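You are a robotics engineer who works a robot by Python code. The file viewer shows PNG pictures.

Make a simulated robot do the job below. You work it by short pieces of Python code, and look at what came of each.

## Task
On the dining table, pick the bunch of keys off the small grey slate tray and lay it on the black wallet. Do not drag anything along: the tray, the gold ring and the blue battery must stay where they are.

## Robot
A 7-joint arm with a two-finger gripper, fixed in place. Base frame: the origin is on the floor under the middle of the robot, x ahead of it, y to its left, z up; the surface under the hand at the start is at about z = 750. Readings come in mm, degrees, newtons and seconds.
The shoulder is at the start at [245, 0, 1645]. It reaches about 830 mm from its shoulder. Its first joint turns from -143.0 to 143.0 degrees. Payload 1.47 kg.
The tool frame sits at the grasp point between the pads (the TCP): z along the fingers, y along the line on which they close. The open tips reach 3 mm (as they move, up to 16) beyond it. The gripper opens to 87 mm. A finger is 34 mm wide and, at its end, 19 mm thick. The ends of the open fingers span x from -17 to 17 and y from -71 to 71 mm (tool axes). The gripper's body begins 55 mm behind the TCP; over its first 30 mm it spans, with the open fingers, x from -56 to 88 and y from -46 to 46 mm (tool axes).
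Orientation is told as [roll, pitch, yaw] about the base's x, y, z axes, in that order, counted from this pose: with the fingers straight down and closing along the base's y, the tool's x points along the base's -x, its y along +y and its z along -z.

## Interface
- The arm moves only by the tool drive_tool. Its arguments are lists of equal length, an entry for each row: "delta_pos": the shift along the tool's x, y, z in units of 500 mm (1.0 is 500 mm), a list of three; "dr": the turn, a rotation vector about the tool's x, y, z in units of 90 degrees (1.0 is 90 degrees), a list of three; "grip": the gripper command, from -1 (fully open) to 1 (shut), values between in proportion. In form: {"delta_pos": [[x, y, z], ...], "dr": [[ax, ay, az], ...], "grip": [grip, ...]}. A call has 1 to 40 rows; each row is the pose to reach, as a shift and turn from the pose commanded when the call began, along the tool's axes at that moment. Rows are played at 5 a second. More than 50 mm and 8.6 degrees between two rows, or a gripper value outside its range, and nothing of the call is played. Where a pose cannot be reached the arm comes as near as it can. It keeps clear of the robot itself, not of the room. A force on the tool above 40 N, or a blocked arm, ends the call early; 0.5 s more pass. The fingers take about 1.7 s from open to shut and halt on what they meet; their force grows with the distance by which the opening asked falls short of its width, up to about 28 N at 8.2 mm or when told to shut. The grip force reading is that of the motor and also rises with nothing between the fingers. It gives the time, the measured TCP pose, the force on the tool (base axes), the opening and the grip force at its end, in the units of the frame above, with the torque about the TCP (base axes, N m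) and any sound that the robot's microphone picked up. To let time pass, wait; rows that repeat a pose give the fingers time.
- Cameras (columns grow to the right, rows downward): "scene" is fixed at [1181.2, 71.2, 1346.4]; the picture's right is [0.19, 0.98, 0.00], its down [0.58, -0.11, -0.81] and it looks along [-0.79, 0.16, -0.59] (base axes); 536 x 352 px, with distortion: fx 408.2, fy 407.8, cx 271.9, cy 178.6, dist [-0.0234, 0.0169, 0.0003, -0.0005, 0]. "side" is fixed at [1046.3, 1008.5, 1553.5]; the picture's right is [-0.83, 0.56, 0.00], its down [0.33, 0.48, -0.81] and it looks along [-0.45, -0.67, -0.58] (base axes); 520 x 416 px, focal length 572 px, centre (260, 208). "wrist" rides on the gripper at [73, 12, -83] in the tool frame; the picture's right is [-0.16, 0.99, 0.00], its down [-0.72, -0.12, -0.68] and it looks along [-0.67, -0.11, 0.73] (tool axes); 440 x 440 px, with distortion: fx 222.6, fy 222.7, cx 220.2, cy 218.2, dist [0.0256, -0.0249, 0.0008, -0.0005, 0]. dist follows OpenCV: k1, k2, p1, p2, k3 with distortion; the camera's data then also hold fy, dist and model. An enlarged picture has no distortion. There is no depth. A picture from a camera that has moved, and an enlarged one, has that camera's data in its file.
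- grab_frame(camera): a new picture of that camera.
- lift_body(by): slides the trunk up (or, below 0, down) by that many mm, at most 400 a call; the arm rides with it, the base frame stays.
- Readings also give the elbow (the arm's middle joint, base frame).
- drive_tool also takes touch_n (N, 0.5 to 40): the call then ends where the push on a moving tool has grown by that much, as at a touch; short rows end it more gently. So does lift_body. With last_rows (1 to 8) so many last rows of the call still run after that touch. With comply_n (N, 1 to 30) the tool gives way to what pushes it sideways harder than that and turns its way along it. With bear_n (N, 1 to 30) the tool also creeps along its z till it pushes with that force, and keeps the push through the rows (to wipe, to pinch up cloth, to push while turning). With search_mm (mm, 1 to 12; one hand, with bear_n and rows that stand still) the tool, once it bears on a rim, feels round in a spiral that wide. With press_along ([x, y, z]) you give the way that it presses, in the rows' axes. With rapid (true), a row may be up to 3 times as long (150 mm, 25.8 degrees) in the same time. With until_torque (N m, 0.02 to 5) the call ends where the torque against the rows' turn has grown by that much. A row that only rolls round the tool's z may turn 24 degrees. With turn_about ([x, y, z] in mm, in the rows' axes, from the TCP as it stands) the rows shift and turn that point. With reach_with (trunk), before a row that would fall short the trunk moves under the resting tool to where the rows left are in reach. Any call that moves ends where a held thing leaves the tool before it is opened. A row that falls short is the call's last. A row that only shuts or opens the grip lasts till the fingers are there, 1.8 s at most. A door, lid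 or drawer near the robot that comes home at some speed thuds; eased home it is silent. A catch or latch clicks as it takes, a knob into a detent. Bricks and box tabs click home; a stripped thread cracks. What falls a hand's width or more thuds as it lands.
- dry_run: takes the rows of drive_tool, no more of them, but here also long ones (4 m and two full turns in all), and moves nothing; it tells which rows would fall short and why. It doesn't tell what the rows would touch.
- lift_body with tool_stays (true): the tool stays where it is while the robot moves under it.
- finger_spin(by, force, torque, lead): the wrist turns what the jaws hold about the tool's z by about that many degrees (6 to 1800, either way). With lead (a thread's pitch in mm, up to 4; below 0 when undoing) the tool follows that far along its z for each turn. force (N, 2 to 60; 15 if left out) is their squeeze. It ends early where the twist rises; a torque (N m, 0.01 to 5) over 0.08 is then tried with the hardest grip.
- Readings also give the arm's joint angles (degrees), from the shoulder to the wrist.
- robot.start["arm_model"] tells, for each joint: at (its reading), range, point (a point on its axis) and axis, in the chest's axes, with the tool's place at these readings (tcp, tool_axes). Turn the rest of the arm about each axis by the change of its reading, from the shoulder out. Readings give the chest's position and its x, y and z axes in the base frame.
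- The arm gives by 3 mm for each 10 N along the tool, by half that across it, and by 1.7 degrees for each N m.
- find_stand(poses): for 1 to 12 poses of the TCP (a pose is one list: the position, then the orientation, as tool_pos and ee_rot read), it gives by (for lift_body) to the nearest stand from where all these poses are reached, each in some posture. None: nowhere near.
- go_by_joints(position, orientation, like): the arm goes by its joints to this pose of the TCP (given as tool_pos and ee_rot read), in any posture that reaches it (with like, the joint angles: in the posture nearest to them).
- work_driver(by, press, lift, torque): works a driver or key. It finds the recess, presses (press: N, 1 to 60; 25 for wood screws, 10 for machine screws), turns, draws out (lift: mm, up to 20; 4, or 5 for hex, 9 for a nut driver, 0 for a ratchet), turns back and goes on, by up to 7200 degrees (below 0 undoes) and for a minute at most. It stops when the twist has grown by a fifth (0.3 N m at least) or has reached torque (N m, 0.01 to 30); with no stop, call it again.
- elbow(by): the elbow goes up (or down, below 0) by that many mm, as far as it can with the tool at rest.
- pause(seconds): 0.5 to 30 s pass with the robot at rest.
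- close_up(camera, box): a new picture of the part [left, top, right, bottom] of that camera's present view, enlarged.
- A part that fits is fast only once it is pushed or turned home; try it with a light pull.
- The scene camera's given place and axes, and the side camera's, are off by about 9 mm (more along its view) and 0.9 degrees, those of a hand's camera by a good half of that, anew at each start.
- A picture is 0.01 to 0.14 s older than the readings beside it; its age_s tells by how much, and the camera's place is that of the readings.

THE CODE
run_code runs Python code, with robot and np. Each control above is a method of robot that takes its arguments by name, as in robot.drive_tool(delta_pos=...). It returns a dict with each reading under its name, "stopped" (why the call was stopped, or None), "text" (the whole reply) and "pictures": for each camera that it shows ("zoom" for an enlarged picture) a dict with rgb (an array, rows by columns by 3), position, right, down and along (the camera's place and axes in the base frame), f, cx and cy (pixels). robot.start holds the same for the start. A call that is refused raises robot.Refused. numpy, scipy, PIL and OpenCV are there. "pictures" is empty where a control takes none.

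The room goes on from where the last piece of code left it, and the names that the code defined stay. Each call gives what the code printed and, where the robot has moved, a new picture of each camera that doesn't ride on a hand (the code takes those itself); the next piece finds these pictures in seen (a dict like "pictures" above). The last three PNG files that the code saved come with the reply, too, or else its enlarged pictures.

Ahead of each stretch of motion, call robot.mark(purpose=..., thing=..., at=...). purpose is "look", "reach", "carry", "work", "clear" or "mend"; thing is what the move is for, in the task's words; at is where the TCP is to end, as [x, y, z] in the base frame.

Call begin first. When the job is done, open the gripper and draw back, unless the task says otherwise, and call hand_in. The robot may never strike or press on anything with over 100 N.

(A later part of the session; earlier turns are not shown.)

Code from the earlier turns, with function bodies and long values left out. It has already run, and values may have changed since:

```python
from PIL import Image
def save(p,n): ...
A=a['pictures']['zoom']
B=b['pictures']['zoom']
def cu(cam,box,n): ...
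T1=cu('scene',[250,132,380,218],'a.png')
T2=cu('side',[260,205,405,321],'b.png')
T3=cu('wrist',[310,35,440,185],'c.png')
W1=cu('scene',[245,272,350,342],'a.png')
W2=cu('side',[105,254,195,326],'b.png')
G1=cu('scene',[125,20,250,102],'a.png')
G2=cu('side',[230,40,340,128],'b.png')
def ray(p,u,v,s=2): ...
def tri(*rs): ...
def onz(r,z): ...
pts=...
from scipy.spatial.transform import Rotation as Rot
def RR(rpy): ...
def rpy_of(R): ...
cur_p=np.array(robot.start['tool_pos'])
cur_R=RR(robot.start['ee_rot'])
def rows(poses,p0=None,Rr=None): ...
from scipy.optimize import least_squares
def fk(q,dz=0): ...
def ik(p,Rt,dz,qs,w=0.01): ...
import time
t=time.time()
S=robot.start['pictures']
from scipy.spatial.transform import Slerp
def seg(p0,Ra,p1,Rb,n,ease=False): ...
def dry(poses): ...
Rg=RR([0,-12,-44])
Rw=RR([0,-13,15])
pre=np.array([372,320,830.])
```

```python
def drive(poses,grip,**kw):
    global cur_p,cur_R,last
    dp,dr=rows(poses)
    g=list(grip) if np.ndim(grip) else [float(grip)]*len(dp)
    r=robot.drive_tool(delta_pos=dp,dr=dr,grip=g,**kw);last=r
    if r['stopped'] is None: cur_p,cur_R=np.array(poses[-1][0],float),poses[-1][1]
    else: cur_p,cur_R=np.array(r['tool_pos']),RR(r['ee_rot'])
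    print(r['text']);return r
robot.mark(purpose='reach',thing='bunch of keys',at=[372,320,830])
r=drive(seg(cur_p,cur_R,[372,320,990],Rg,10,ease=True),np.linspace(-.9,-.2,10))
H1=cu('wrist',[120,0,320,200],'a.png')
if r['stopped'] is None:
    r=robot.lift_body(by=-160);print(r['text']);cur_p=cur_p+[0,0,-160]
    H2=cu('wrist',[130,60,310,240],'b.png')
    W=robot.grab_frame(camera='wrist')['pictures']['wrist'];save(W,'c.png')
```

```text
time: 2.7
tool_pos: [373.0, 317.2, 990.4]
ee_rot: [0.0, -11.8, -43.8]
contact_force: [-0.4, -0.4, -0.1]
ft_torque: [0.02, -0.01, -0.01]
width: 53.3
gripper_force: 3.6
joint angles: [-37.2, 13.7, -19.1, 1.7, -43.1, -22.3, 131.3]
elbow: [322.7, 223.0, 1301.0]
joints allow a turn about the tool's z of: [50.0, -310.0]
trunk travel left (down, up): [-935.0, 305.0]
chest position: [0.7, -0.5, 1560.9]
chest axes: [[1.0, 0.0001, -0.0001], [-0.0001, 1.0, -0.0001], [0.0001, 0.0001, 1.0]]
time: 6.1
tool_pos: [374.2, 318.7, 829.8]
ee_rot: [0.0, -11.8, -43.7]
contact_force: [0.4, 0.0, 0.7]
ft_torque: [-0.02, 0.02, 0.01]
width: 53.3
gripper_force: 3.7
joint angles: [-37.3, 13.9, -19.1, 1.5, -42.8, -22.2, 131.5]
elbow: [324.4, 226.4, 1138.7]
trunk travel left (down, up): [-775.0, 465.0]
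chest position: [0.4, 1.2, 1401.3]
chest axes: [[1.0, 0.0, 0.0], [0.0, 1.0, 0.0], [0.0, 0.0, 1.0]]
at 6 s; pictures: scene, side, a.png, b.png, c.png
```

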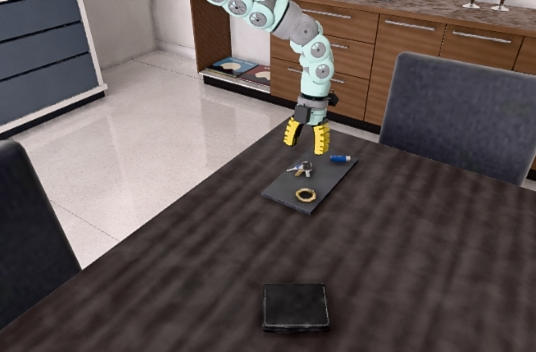

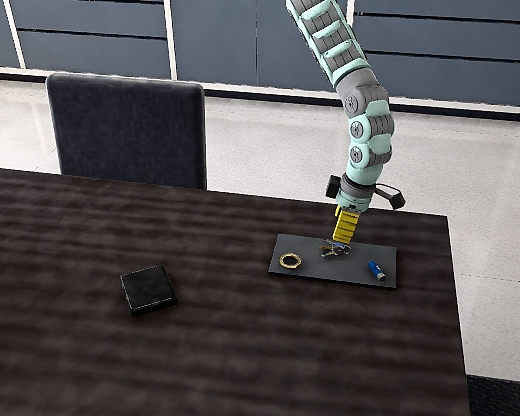

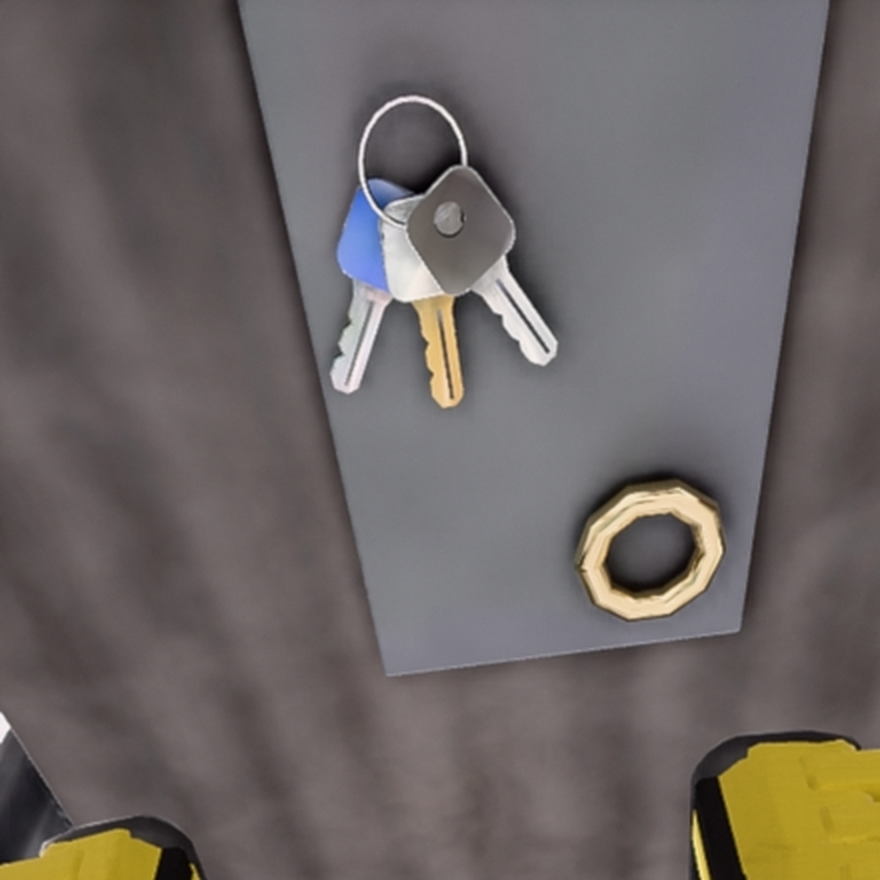

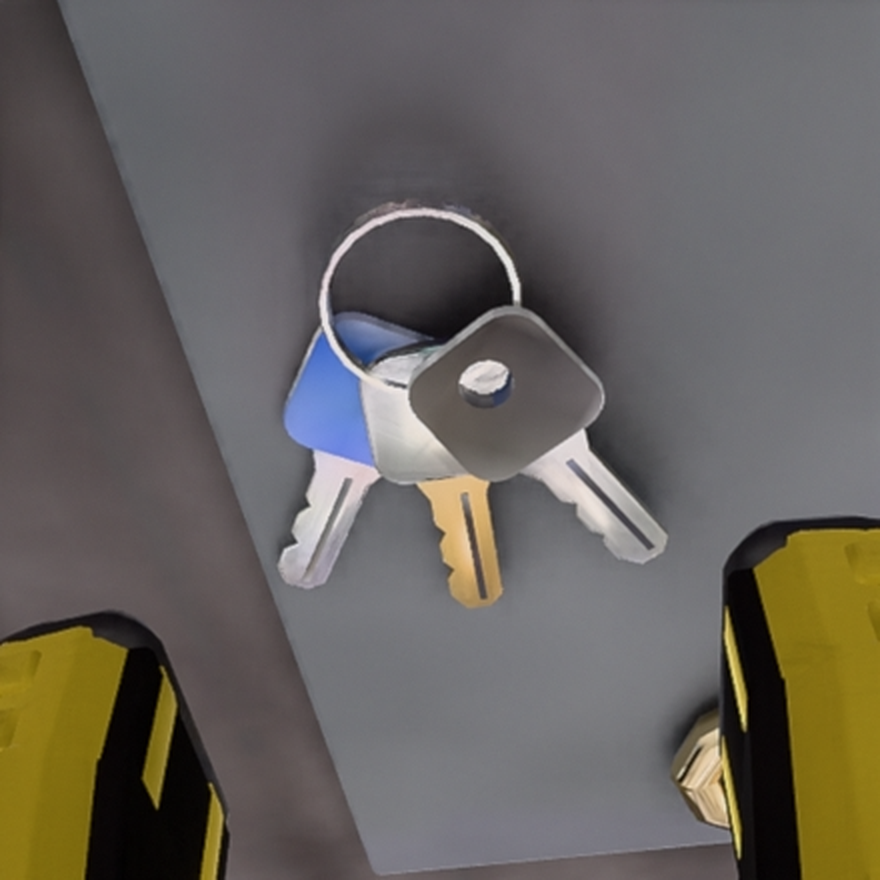

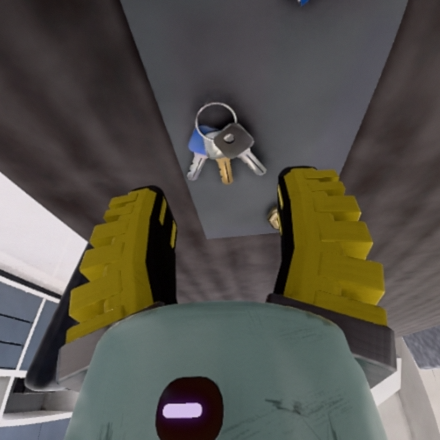

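```python
pose2=(np.array(r['tool_pos']),RR(r['ee_rot']))
F1=cu('scene',[255,115,360,184],'a.png')
F2=cu('side',[300,195,387,265],'b.png')
F3=cu('wrist',[110,90,350,330],'c.png')
```

```text
at 6 s; pictures: a.png, b.png, c.png
```

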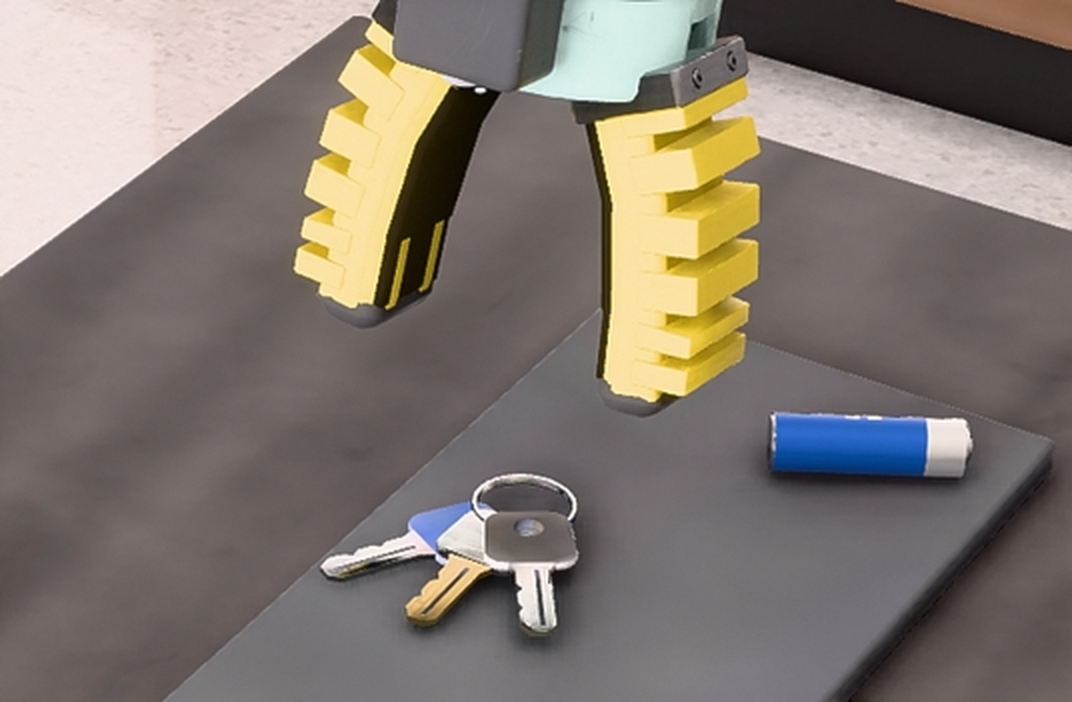

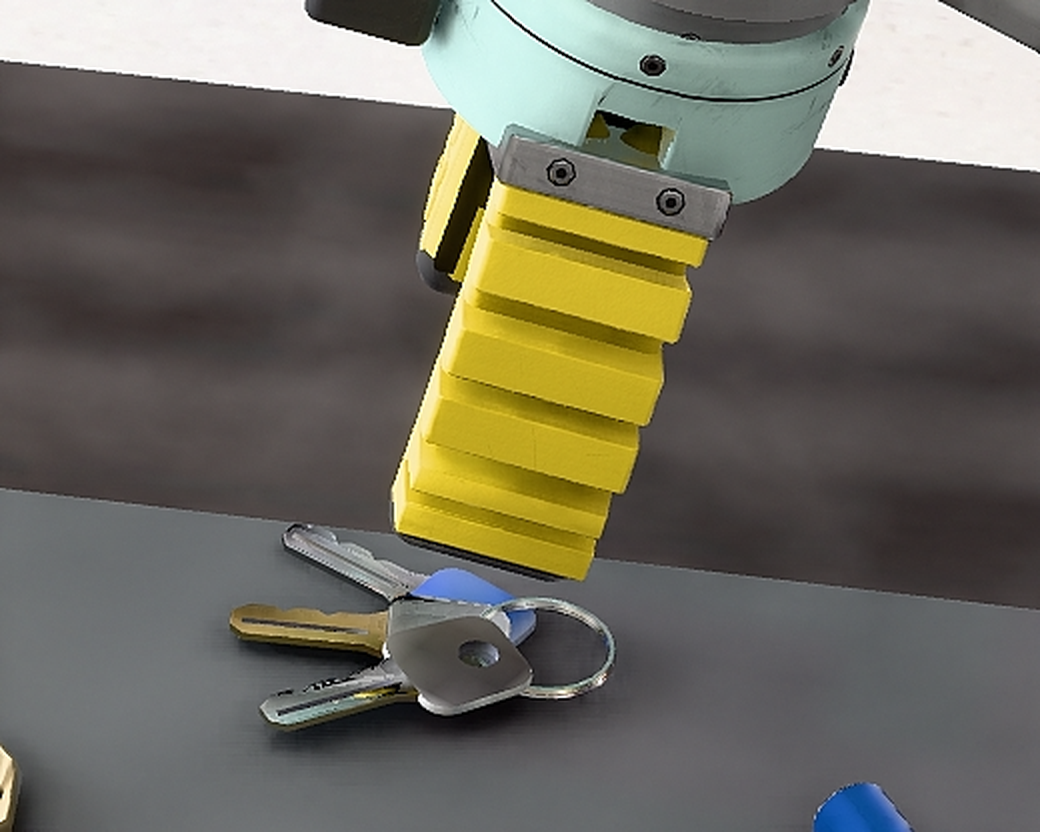

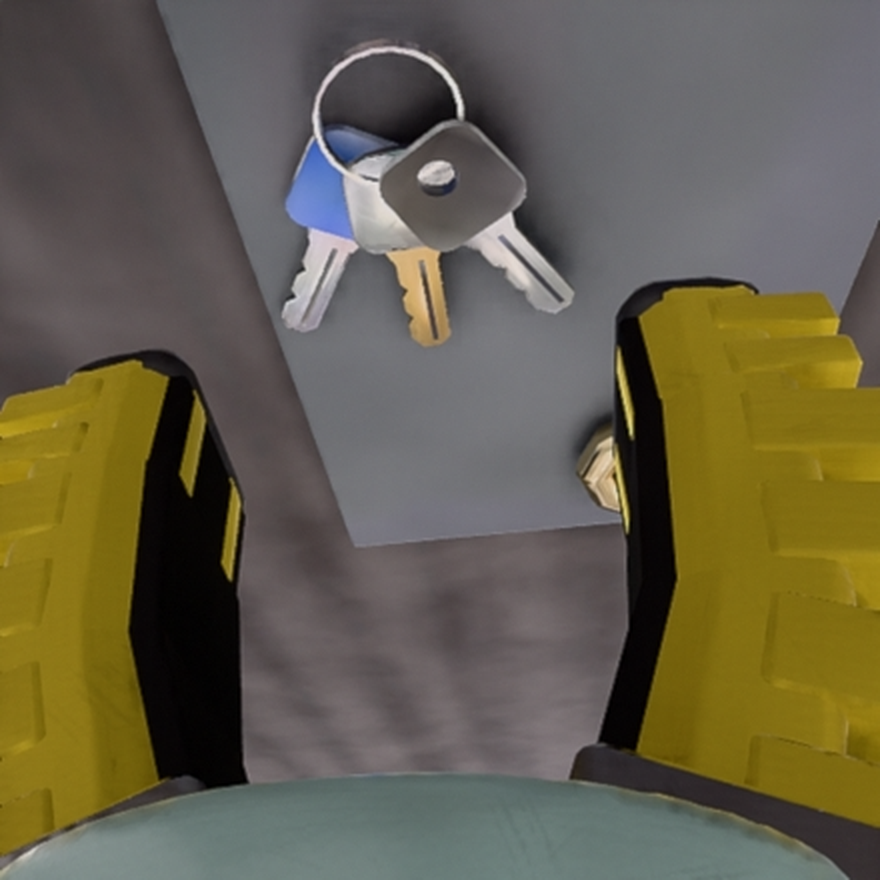

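```python
pose0=(np.array(robot.start['tool_pos']),RR(robot.start['ee_rot']))
for p in (T1,W1,G1,F1,A):p['cam']=0
for p in (T2,W2,G2,F2,B):p['cam']=1
for p in (T3,H1,H2,F3):p['cam']=2
obs={'c1':[(T1,101,493),(T2,135,207),(T3,116,660),(H1,387,676),(H2,374,876)],
'c2':[(T1,498,657),(T2,61,480),(H1,741,631)],
'c3':pts['c3'],'c4':pts['c4'],
'gb':[(F1,333,567),(T3,543,332),(H1,349,383),(H2,308,575)],
'gg':[(F1,421,613),(F2,243,622),(T3,581,446),(H1,452,399),(H2,483,598)],
'gg2':[(F1,463,570),(F2,368,631),(T3,683,356),(H1,442,307),(H2,465,493)],
'gs':[(F1,542,624),(F2,277,713),(T3,683,489),(H1,548,352),(H2,651,547)],
'gs2':[(F1,538,570),(T3,751,384),(H1,498,276),(H2,570,460)],
'hole':[(F1,529,527),(F2,478,654),(T3,808,287),(H1,449,218),(H2,486,383)],
'gring':pts['gring']+[(H1,651,550)],
'w1':pts['w1'],'w2':pts['w2'],'w3':pts['w3'],'w4':pts['w4']}
tobs={'screw':([9,40,-60],[(F2,pose2,-1,1,561,172),(F2,pose2,1,1,670,202),(F1,pose2,-1,1,698,77),(F1,pose2,1,1,732,61),(G2,pose0,-1,1,535,408),(G2,pose0,1,1,603,389)]),
'su':([9,28,-10],[(F1,pose2,-1,-1,406,240),(F1,pose2,1,-1,440,222),(F3,pose2,1,-1,186,488),(F3,pose2,-1,-1,226,575),(F3,pose2,1,1,630,432),(F3,pose2,-1,1,625,527)]),
'sl':([9,30,10],[(F1,pose2,-1,-1,391,307),(F1,pose2,1,-1,426,290),(F3,pose2,1,-1,200,400),(F3,pose2,-1,-1,237,487),(F3,pose2,1,1,620,355),(F3,pose2,-1,1,617,452)]),
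'k1':([16,25,-30],[(F3,pose2,1,-1,132,628),(F3,pose2,1,1,676,580)]),
'k2':([16,28,-8],[(F3,pose2,1,-1,148,461),(F3,pose2,1,1,662,402)]),
'k3':([16,30,10],[(F3,pose2,1,-1,168,378),(F3,pose2,1,1,638,318),(F1,pose2,-1,-1,373,304),(F1,pose2,-1,1,606,378)])}
def corr(p,C):
    c=C[p['cam']];M=np.array([p['right'],p['down'],p['along']]).T
    M2=M@Rot.from_rotvec(c[3:],degrees=True).as_matrix()
    q=dict(p);q.update(position=p['position']+M@c[:3],right=M2[:,0],down=M2[:,1],along=M2[:,2]);return q
def proj(p,X,s=2):
    d=np.array(X)-p['position'];z=d@p['along']
    u=p['cx']+p['f']*(d@p['right'])/z;v=p['cy']+p['f']*(d@p['down'])/z
    return np.stack([(u+.5)*s-.5,(v+.5)*s-.5],-1),z
def BA():
    global C,X,TX
    ks=list(obs);tk=list(tobs)
    x0=np.r_[np.zeros(18),np.concatenate([tri(*[ray(*a) for a in obs[k]])[0] for k in ks]),np.concatenate([tobs[k][0] for k in tk])]
    def un(x): return x[:18].reshape(3,6),dict(zip(ks,x[18:18+3*len(ks)].reshape(-1,3))),dict(zip(tk,x[18+3*len(ks):].reshape(-1,3)))
    def f(x):
        C,X,TX=un(x);res=[(C/np.array([[5,5,8,.5,.5,.5]]*2+[[3,3,4,.3,.3,.3]])).ravel()];cc={}
        def g(p):
            if id(p) not in cc:cc[id(p)]=corr(p,C)
            return cc[id(p)]
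        for k in ks:
            for p,u,v in obs[k]:
                uv,z=proj(g(p),X[k]);res.append((uv-[u,v])*z/p['f']/2/.6)
        for k in tk:
            for p,po,sx,sy,u,v in tobs[k][1]:
                uv,z=proj(g(p),po[0]+po[1]@(TX[k]*[sx,sy,1]));res.append((uv-[u,v])*z/p['f']/2/(.4 if p['cam']==2 else .7))
        zs=np.array([X[k][2] for k in('c1','c2','c3','c4')]);res.append((zs-zs.mean())/.4)
        res.append([(X['w1'][2]-X['w2'][2])/.5,(X['w3'][2]-X['w4'][2])/.5])
        return np.concatenate(res)
    s=least_squares(f,x0,loss='soft_l1');C,X,TX=un(s.x)
    print('rms',np.sqrt(np.mean(s.fun**2)),np.abs(s.fun).max());print(C)
    for k in ks:print(k,X[k])
    for k in tk:print(k,TX[k])
BA()
import cv2
ea=np.array([np.cos(np.radians(-44)),np.sin(np.radians(-44)),0]);eb=np.array([-ea[1],ea[0],0])
def ortho(p,z,c=(380,312),half=55,sc=8,ea=ea,eb=eb):
    n=2*half*sc;b,a=np.meshgrid((np.arange(n)-n/2)/sc,(np.arange(n)-n/2)/sc)
    P=np.array([c[0],c[1],z])+a[...,None]*ea+b[...,None]*eb
    uv,_=proj(corr(p,C),P,1);im=cv2.remap(p['rgb'],uv[...,0].astype('f4'),uv[...,1].astype('f4'),cv2.INTER_CUBIC)
    for t in range(-(half//10)*10,half+1,10):
        k=int(n/2+t*sc);col=(255,0,0) if t==0 else (0,200,0)
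        cv2.line(im,(k,0),(k,n),col,1);cv2.line(im,(0,k),(n,k),col,1)
        cv2.putText(im,str(t),(k+2,12),0,.4,(255,255,0));cv2.putText(im,str(t),(2,k-2),0,.4,(255,255,0))
    return im
Image.fromarray(ortho(H2,X['hole'][2])).save('a.png');Image.fromarray(ortho(H2,X['gb'][2]+1)).save('b.png')
```

```text
rms 0.7955175653810757 3.7595229313200402
[[-2.2 -0.4  5.2 -0.3  0.5 -0.1]
 [10.7 -4.3  8.9 -0.2 -0.5  0.2]
 [-3.2 -4.3  0.7 -0.6  0.5 -0.2]]
c1 [450.4 196.4 759.8]
c2 [540.5 288.1 760.2]
c3 [357.9 468.5 759.8]
c4 [269.  378.1 759.9]
gb [382.  274.1 762.1]
gg [407.2 289.7 764.8]
gg2 [390.8 305.  764.2]
gs [420.  315.7 767.1]
gs2 [397.9 320.6 766.7]
hole [379.8 323.1 766.7]
gring [487.3 291.2 766.2]
w1 [725.1 153.3 768.9]
w2 [743.9 253.1 769. ]
w3 [797.  140.6 769.1]
w4 [816.3 237.1 769.2]
screw [  9.2  38.5 -67.2]
su [ 8.5 27.3 -8.4]
sl [ 8.7 28.8  8.4]
k1 [ 15.1  25.5 -35.1]
k2 [14.1 30.2 -9.5]
k3 [14.1 31.1  7.1]
at 6 s; pictures: a.png, b.png
```

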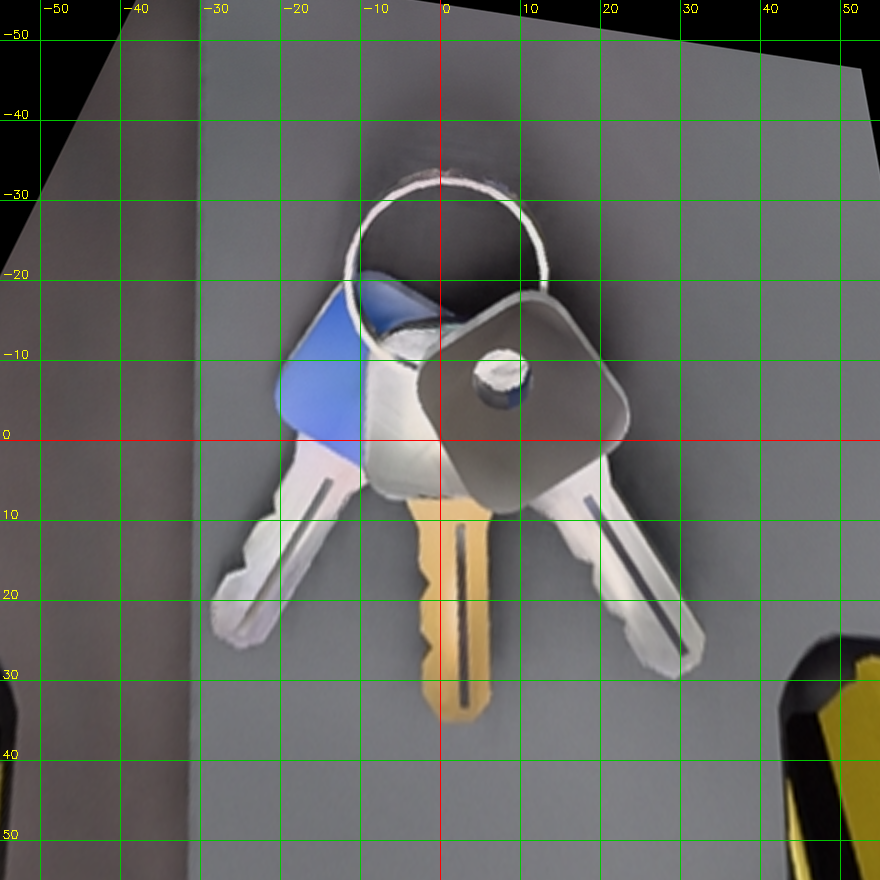

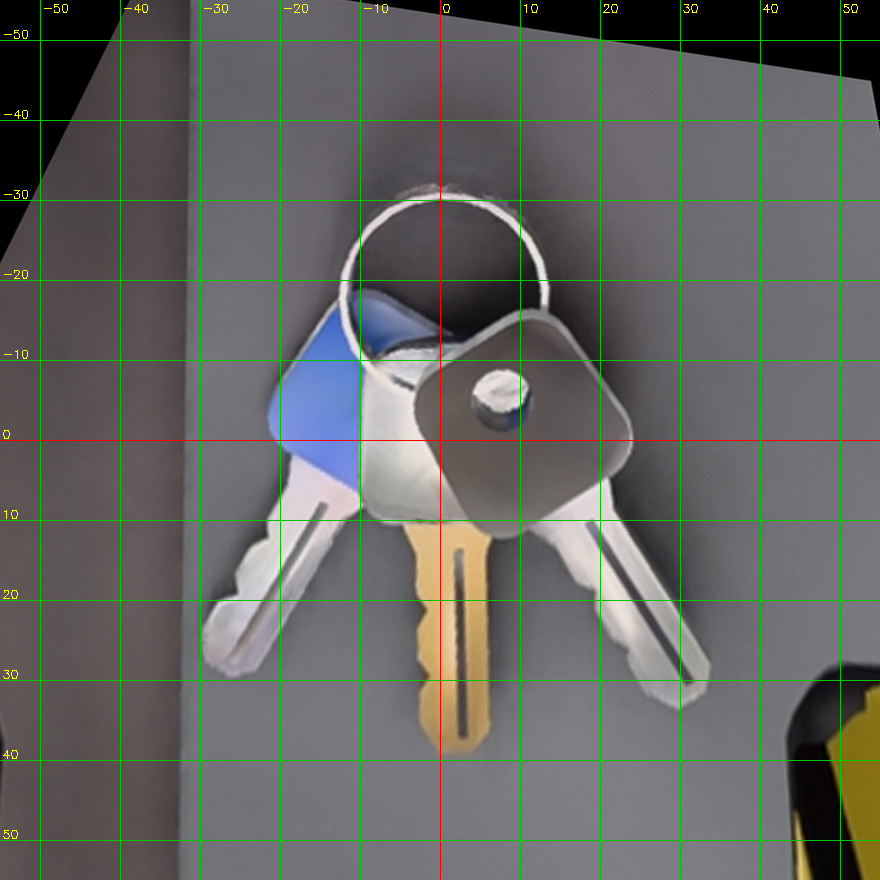

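```python
G=np.array([380,312,0])+ea*(-7)+eb*1.1;G[2]=773.5;print(G)
Rg=RR([0,0,-44])
robot.mark(purpose='reach',thing='bunch of keys',at=G.tolist())
r=robot.lift_body(by=-150,tool_stays=True);print(r['text'])
def sync(r):
    global cur_p,cur_R
    cur_p,cur_R=np.array(r['tool_pos']),RR(r['ee_rot'])
sync(r)
ps=seg(cur_p,cur_R,[G[0],G[1],788],Rg,6,ease=True)
t=dry(ps+[(G-[0,0,4],Rg)]);print(t)
if t.startswith('every'):
    r=drive(ps,-0.11)
    pose3=(np.array(r['tool_pos']),RR(r['ee_rot']))
    F4=cu('scene',[258,132,348,191],'a.png');F4['cam']=0
    F5=cu('side',[295,205,382,275],'b.png');F5['cam']=1
    F6=cu('wrist',[130,95,330,295],'c.png');F6['cam']=2
```

```text
[375.7 317.7 773.5]
time: 8.9
tool_pos: [373.4, 318.6, 830.1]
ee_rot: [0.0, -12.1, -43.7]
contact_force: [0.9, 0.2, -0.8]
ft_torque: [-0.02, -0.01, -0.02]
width: 53.3
gripper_force: 3.6
joint angles: [-34.0, 5.3, -36.7, 16.7, -80.8, -33.4, 98.2]
elbow: [243.1, 217.6, 1053.2]
trunk travel left (down, up): [-625.0, 615.0]
chest position: [-0.8, 0.3, 1251.8]
chest axes: [[1.0, 0.0, 0.0001], [0.0, 1.0, 0.0], [-0.0001, 0.0, 1.0]]
every row is in reach
time: 10.6
tool_pos: [374.5, 316.4, 787.2]
ee_rot: [-0.2, 0.1, -44.0]
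contact_force: [-0.2, 0.4, -0.2]
ft_torque: [0.03, 0.02, 0.0]
width: 49.9
gripper_force: 3.4
joint angles: [-36.3, 4.4, -29.7, 20.0, -57.7, -32.7, 89.1]
elbow: [262.6, 201.5, 1014.9]
joints allow a turn about the tool's z of: [80.0, -300.0]
trunk travel left (down, up): [-625.0, 615.0]
chest position: [0.9, -0.1, 1249.2]
chest axes: [[1.0, 0.0, 0.0], [0.0, 1.0, 0.0], [0.0, 0.0, 1.0]]
at 11 s; pictures: scene, side, a.png, b.png, c.png
```

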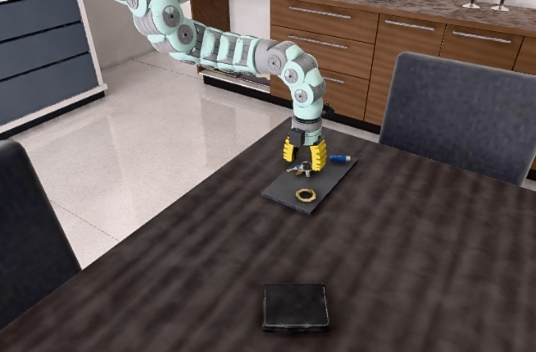

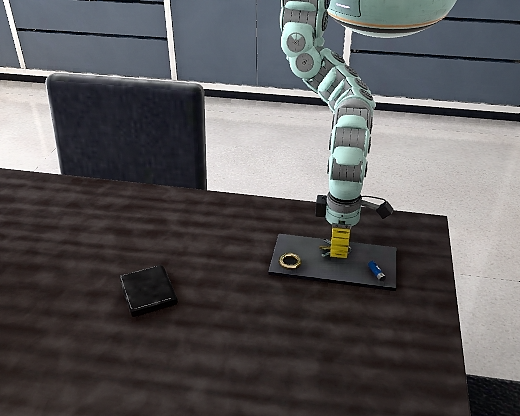

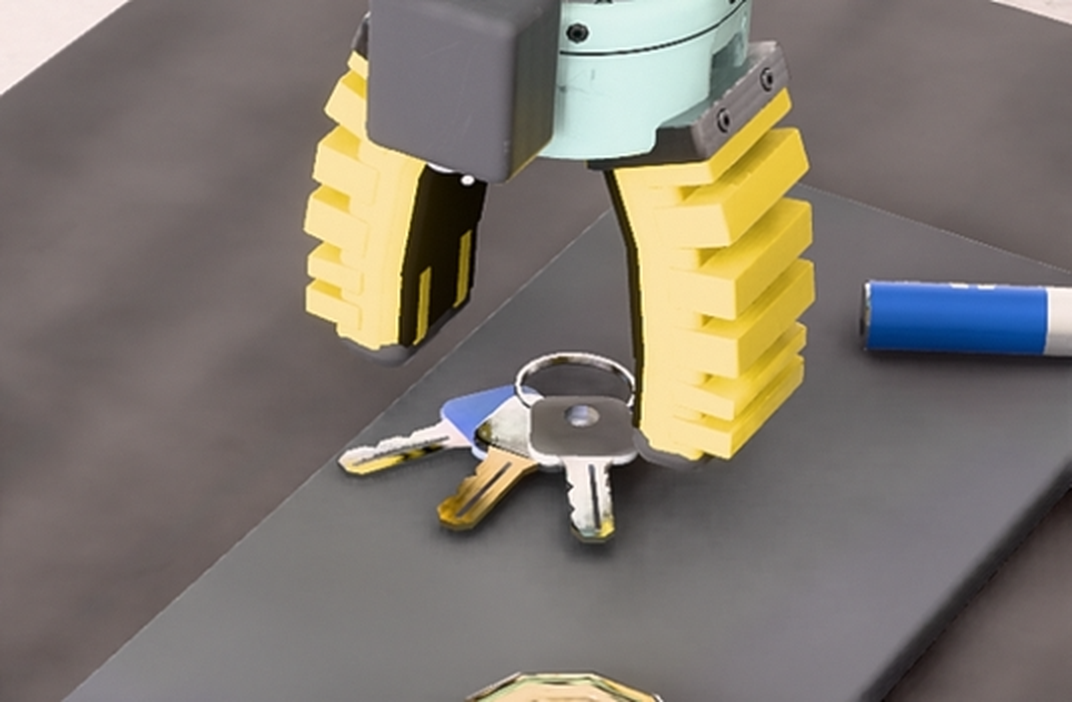

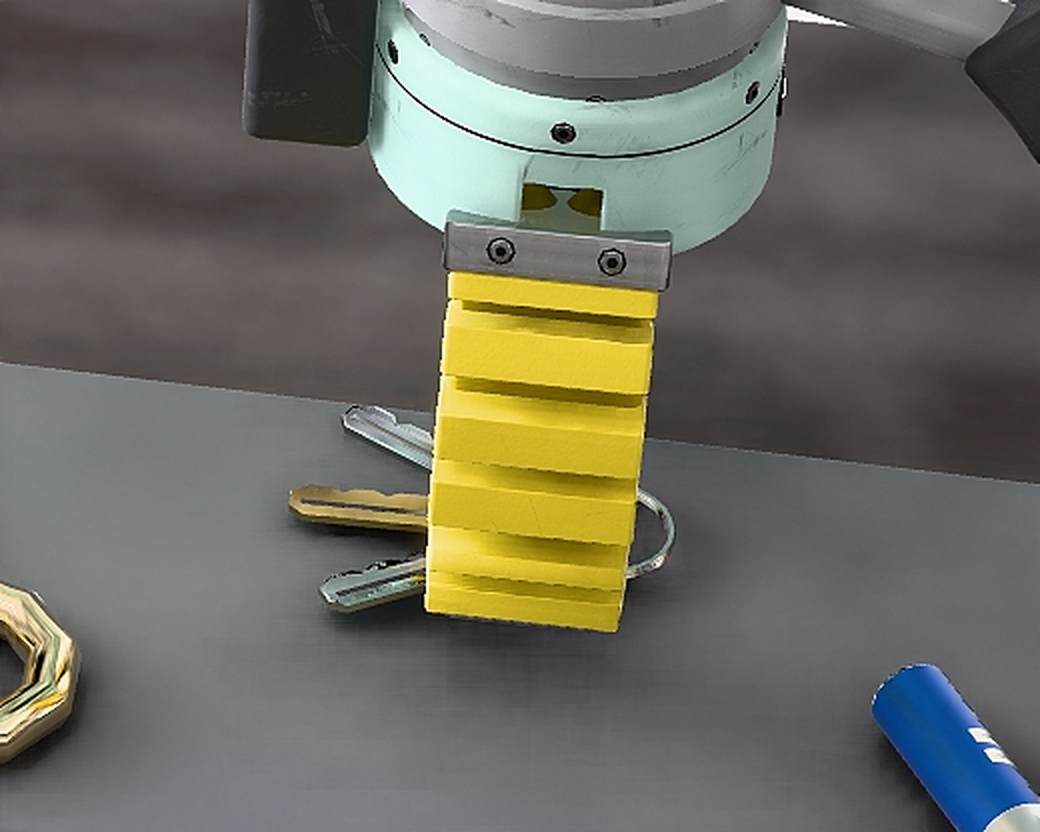

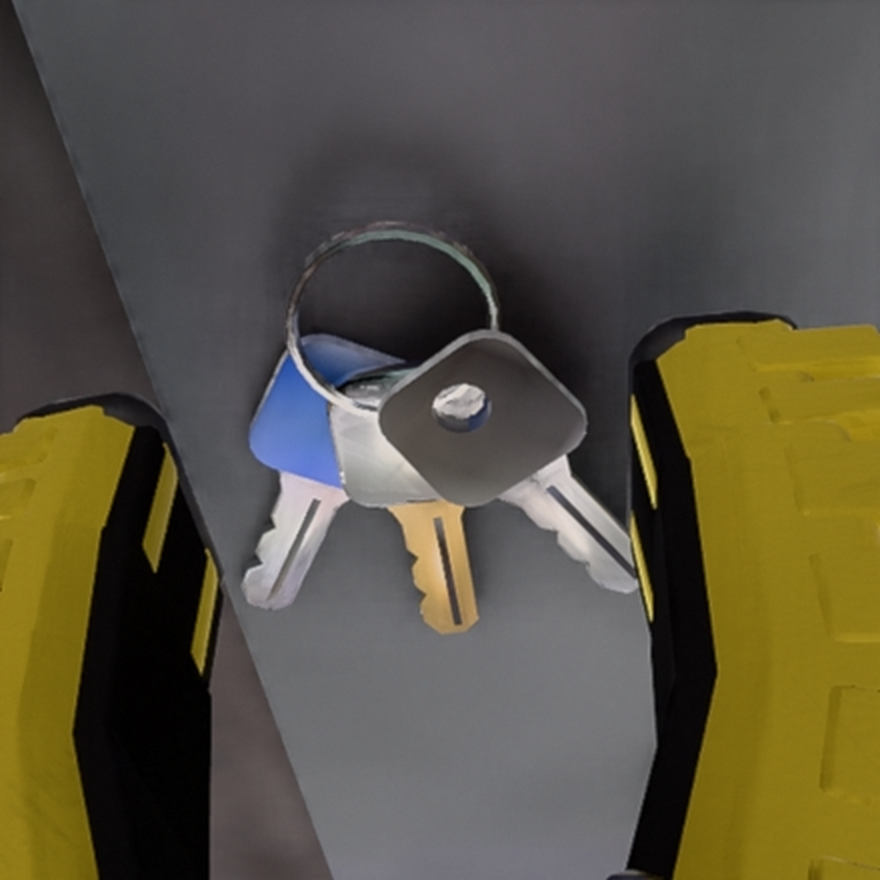

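```python
obs['gb']+=[(F6,272,595)];obs['gg']+=[(F6,458,624)];obs['gg2']+=[(F6,439,518)];obs['gs2']+=[(F6,553,488)];obs['hole']+=[(F6,462,407)]
tobs['screw'][1].extend([(F5,pose3,-1,1,500,250),(F5,pose3,1,1,612,262),(F4,pose3,-1,1,725,120),(F4,pose3,1,1,768,79)])
tobs['su3']=([9,26,-8],[(F4,pose3,-1,-1,426,271),(F4,pose3,1,-1,467,233),(F6,pose3,1,-1,150,560),(F6,pose3,-1,-1,197,667),(F6,pose3,1,1,653,497),(F6,pose3,-1,1,650,612)])
tobs['sl3']=([9,26,9],[(F4,pose3,-1,-1,420,343),(F4,pose3,1,-1,460,305),(F6,pose3,1,-1,171,455),(F6,pose3,-1,-1,212,560),(F6,pose3,1,1,635,403),(F6,pose3,-1,1,634,518)])
BA()
for nm,uv,z in (('blue',(250,442),762.4),('silver',(586,420),766.7)):
    P=onz(ray(corr(F6,C),*uv),z);print(nm,P,pose3[1].T@(P-pose3[0]))
```

```text
rms 0.8732694228037584 4.105420707388745
[[ 0.4 -0.3  5.7 -0.2  0.4 -0. ]
 [ 9.7 -5.   9.1 -0.2 -0.5  0.1]
 [-3.7 -3.1 -1.2 -0.6  0.6 -0.3]]
c1 [449.7 196.6 761.3]
c2 [539.6 288.3 761.5]
c3 [356.8 468.2 761.2]
c4 [267.8 377.9 761.3]
gb [381.2 274.1 763.3]
gg [406.3 289.8 766.2]
gg2 [389.9 305.  765.5]
gs [419.1 315.8 768.6]
gs2 [397.  320.6 768.1]
hole [378.8 323.1 768.1]
gring [486.5 291.3 767.6]
w1 [724.2 153.8 770.1]
w2 [743.  253.5 770.2]
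w3 [796.2 141.3 770.2]
w4 [815.5 237.6 770.3]
screw [  9.2  39.  -68.7]
su [  8.6  27.6 -10.2]
sl [ 8.7 29.   6.8]
k1 [ 17.7  24.6 -38.9]
k2 [ 16.8  29.1 -14.3]
k3 [14.5 31.   5.1]
su3 [  8.7  25.7 -10. ]
sl3 [ 8.6 26.3  7.2]
blue [361.9 298.2 762.4] [ -3.6 -21.8  24.9]
silver [393.2 330.9 766.7] [-3.4 23.5 20.4]
at 11 s; pictures: none, as the robot has not moved
```

```python
p=cur_p+eb*0.9
ps=[(np.array([p[0],p[1],z]),Rg) for z in (784,780.5,778,776.7,775.7,774.9,774.1,773.3,772.5,771.7,770.9,770.1)]
r=drive(ps,-0.11,touch_n=2.0)
F4=cu('scene',[258,132,348,191],'a.png');F4['cam']=0
F7=cu('wrist',[130,115,330,315],'c.png');F7['cam']=2
```

```text
time: 12.5
tool_pos: [376.7, 317.5, 775.8]
ee_rot: [-0.2, 0.1, -44.1]
contact_force: [1.3, 0.1, 1.5]
ft_torque: [0.05, 0.01, 0.01]
width: 49.9
gripper_force: 4.2
joint angles: [-34.2, 4.4, -29.0, 18.8, -56.0, -31.8, 90.8]
elbow: [265.7, 199.1, 1011.4]
joints allow a turn about the tool's z of: [80.0, -290.0]
trunk travel left (down, up): [-625.0, 615.0]
chest position: [0.9, -0.1, 1249.2]
chest axes: [[1.0, 0.0, 0.0], [0.0, 1.0, 0.0], [0.0, 0.0, 1.0]]
stopped in row 7: the force on the tool changed by as much as was asked; the commanded pose now lies on the row's line, as far along as the tool got
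at 12 s; pictures: scene, side, a.png, c.png
```

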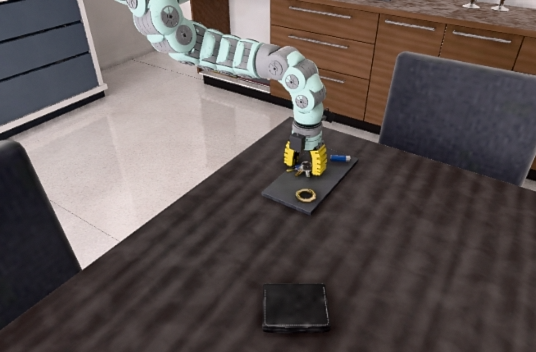

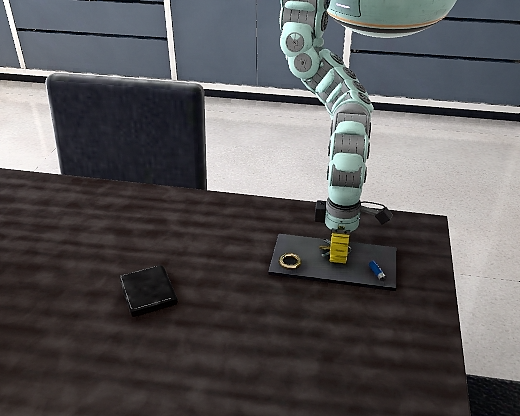

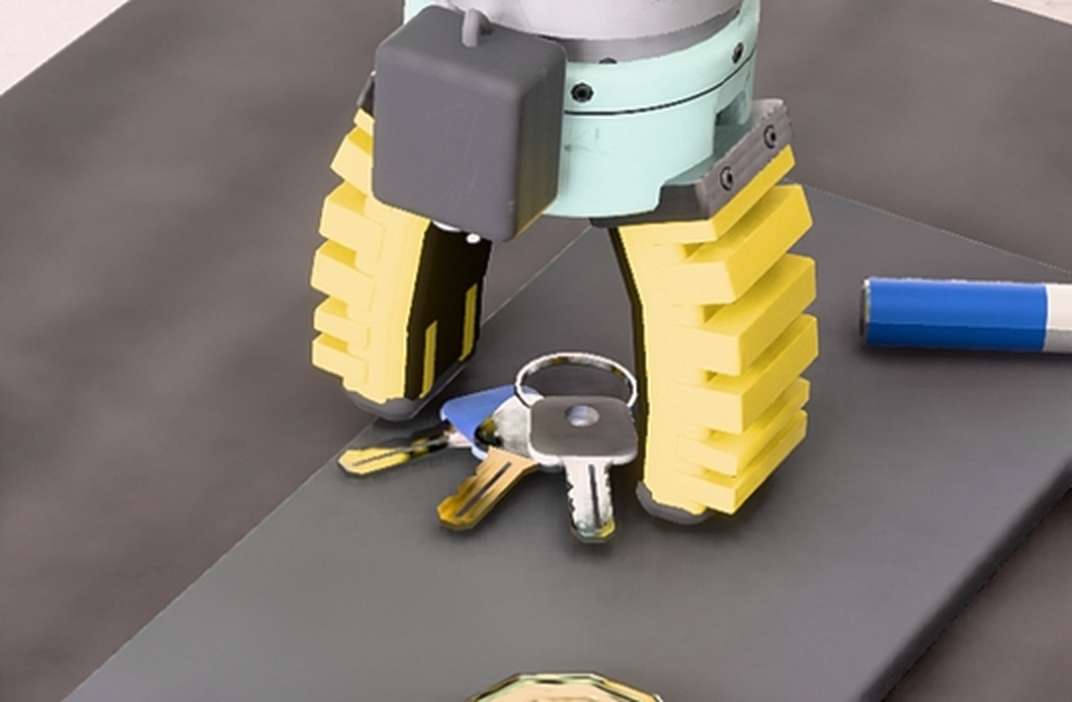

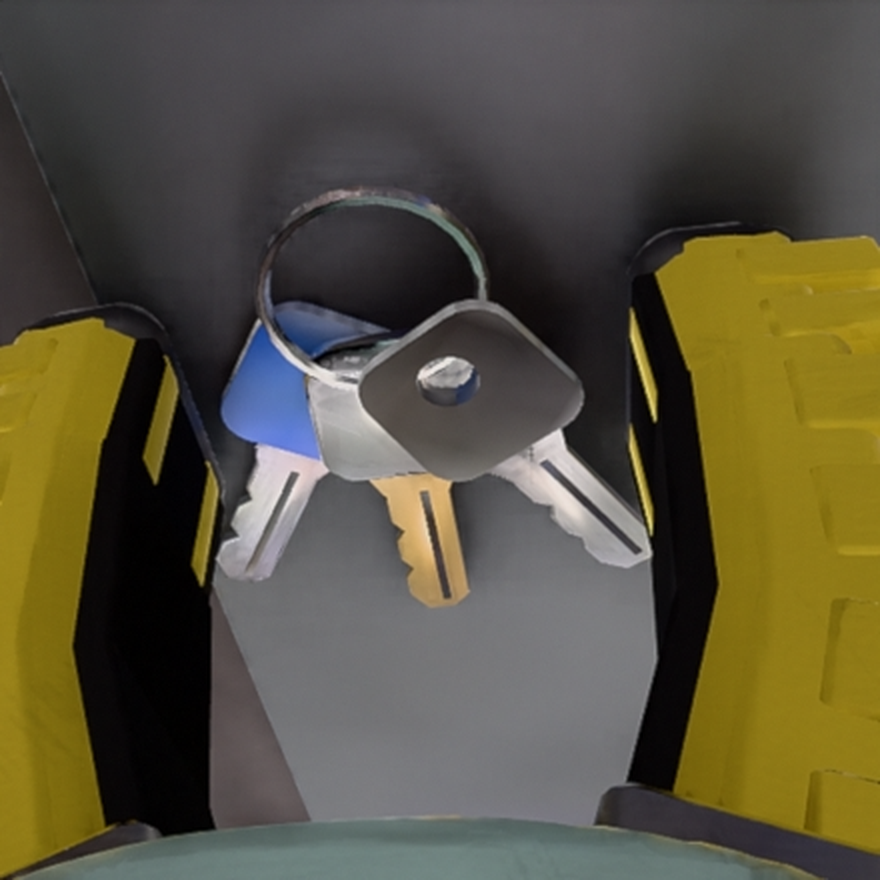

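```python
gq=0.14
r=drive([(cur_p,cur_R)],[gq])
F4=cu('scene',[258,132,348,191],'a.png');F4['cam']=0
F7=cu('wrist',[130,115,330,315],'c.png');F7['cam']=2
```

```text
time: 13.2
tool_pos: [378.4, 318.9, 776.9]
ee_rot: [-0.1, 0.0, -44.1]
contact_force: [1.5, 1.6, 2.6]
mean force: [0.08, -0.22, 1.7]
ft_torque: [-0.07, 0.06, 0.0]
width: 40.6
gripper_force: 9.9
joint angles: [-34.3, 4.4, -29.1, 18.9, -56.1, -31.9, 90.7]
elbow: [265.1, 199.8, 1011.0]
joints allow a turn about the tool's z of: [80.0, -290.0]
trunk travel left (down, up): [-625.0, 615.0]
chest position: [1.3, 0.1, 1249.3]
chest axes: [[1.0, 0.0, 0.0006], [0.0, 1.0, 0.0004], [-0.0006, -0.0004, 1.0]]
at 13 s; pictures: scene, side, a.png, c.png
```

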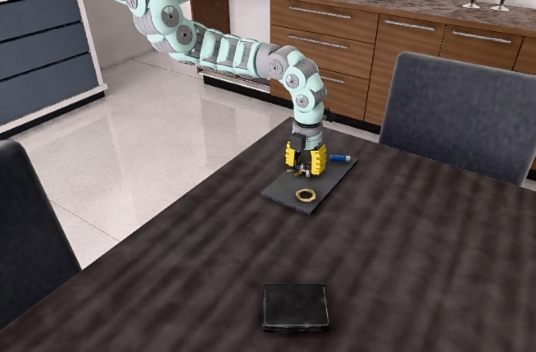

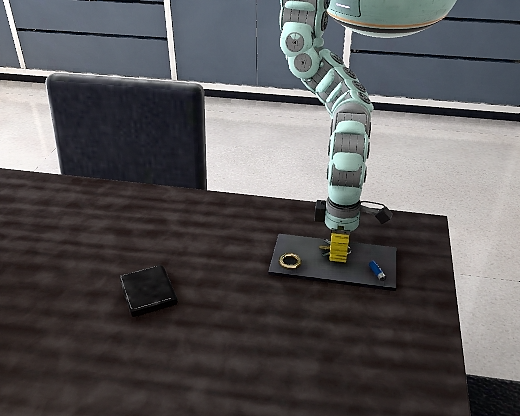

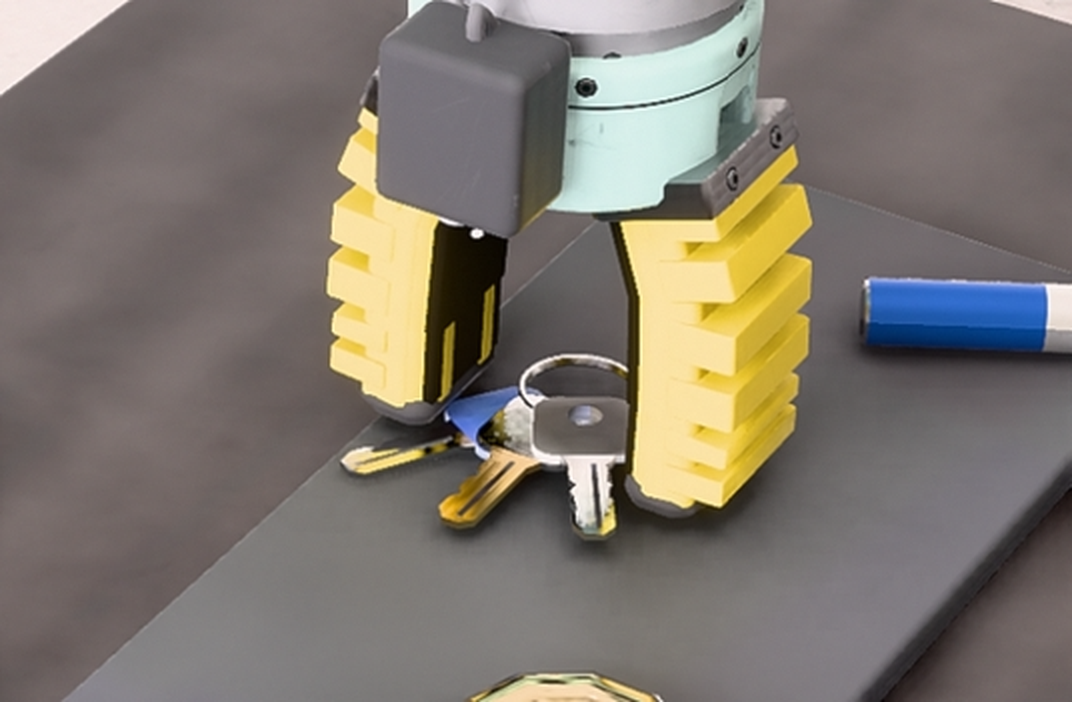

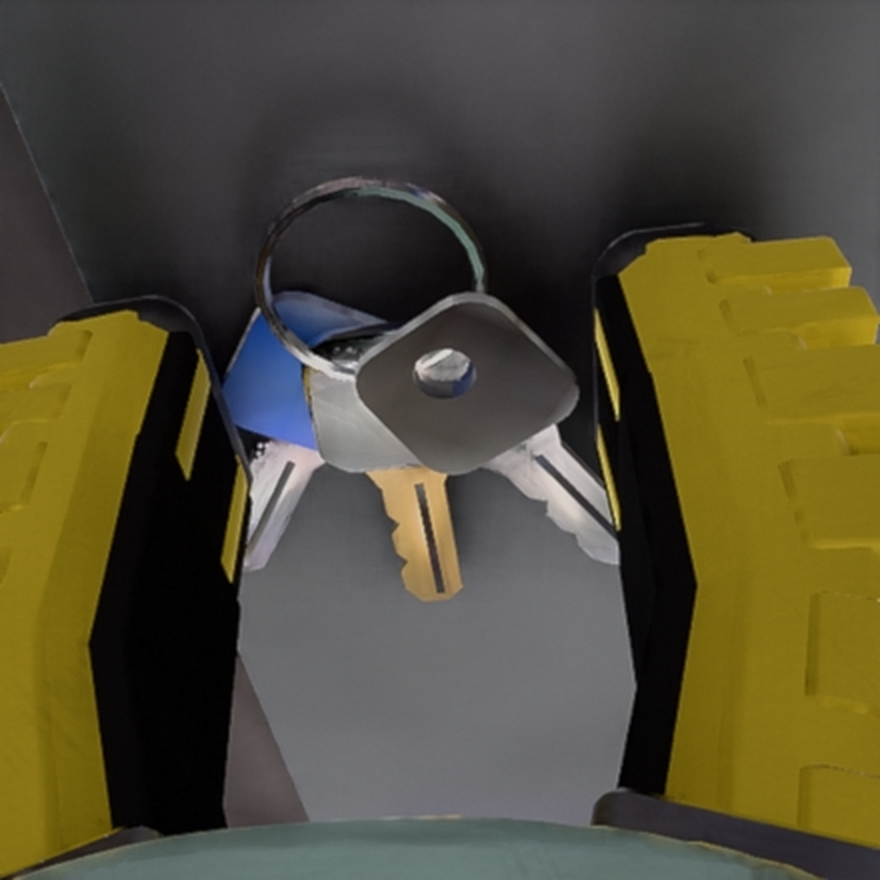

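```python
gq=0.24
r=drive([(cur_p,cur_R)],[gq])
F4=cu('scene',[258,132,348,191],'a.png');F4['cam']=0
F7=cu('wrist',[130,115,330,315],'c.png');F7['cam']=2
```

```text
time: 14.0
tool_pos: [376.5, 318.7, 778.6]
ee_rot: [-0.2, -0.2, -44.0]
contact_force: [1.1, 1.0, 4.9]
mean force: [1.09, 0.54, 4.52]
ft_torque: [-0.13, 0.09, 0.03]
width: 34.1
gripper_force: 9.5
joint angles: [-34.4, 4.5, -29.1, 18.9, -56.2, -32.0, 90.7]
elbow: [268.2, 197.8, 1011.3]
joints allow a turn about the tool's z of: [80.0, -290.0]
trunk travel left (down, up): [-625.0, 615.0]
chest position: [1.3, 0.2, 1249.2]
chest axes: [[1.0, 0.0, 0.0006], [0.0, 1.0, 0.0005], [-0.0006, -0.0005, 1.0]]
at 14 s; pictures: scene, side, a.png, c.png
```

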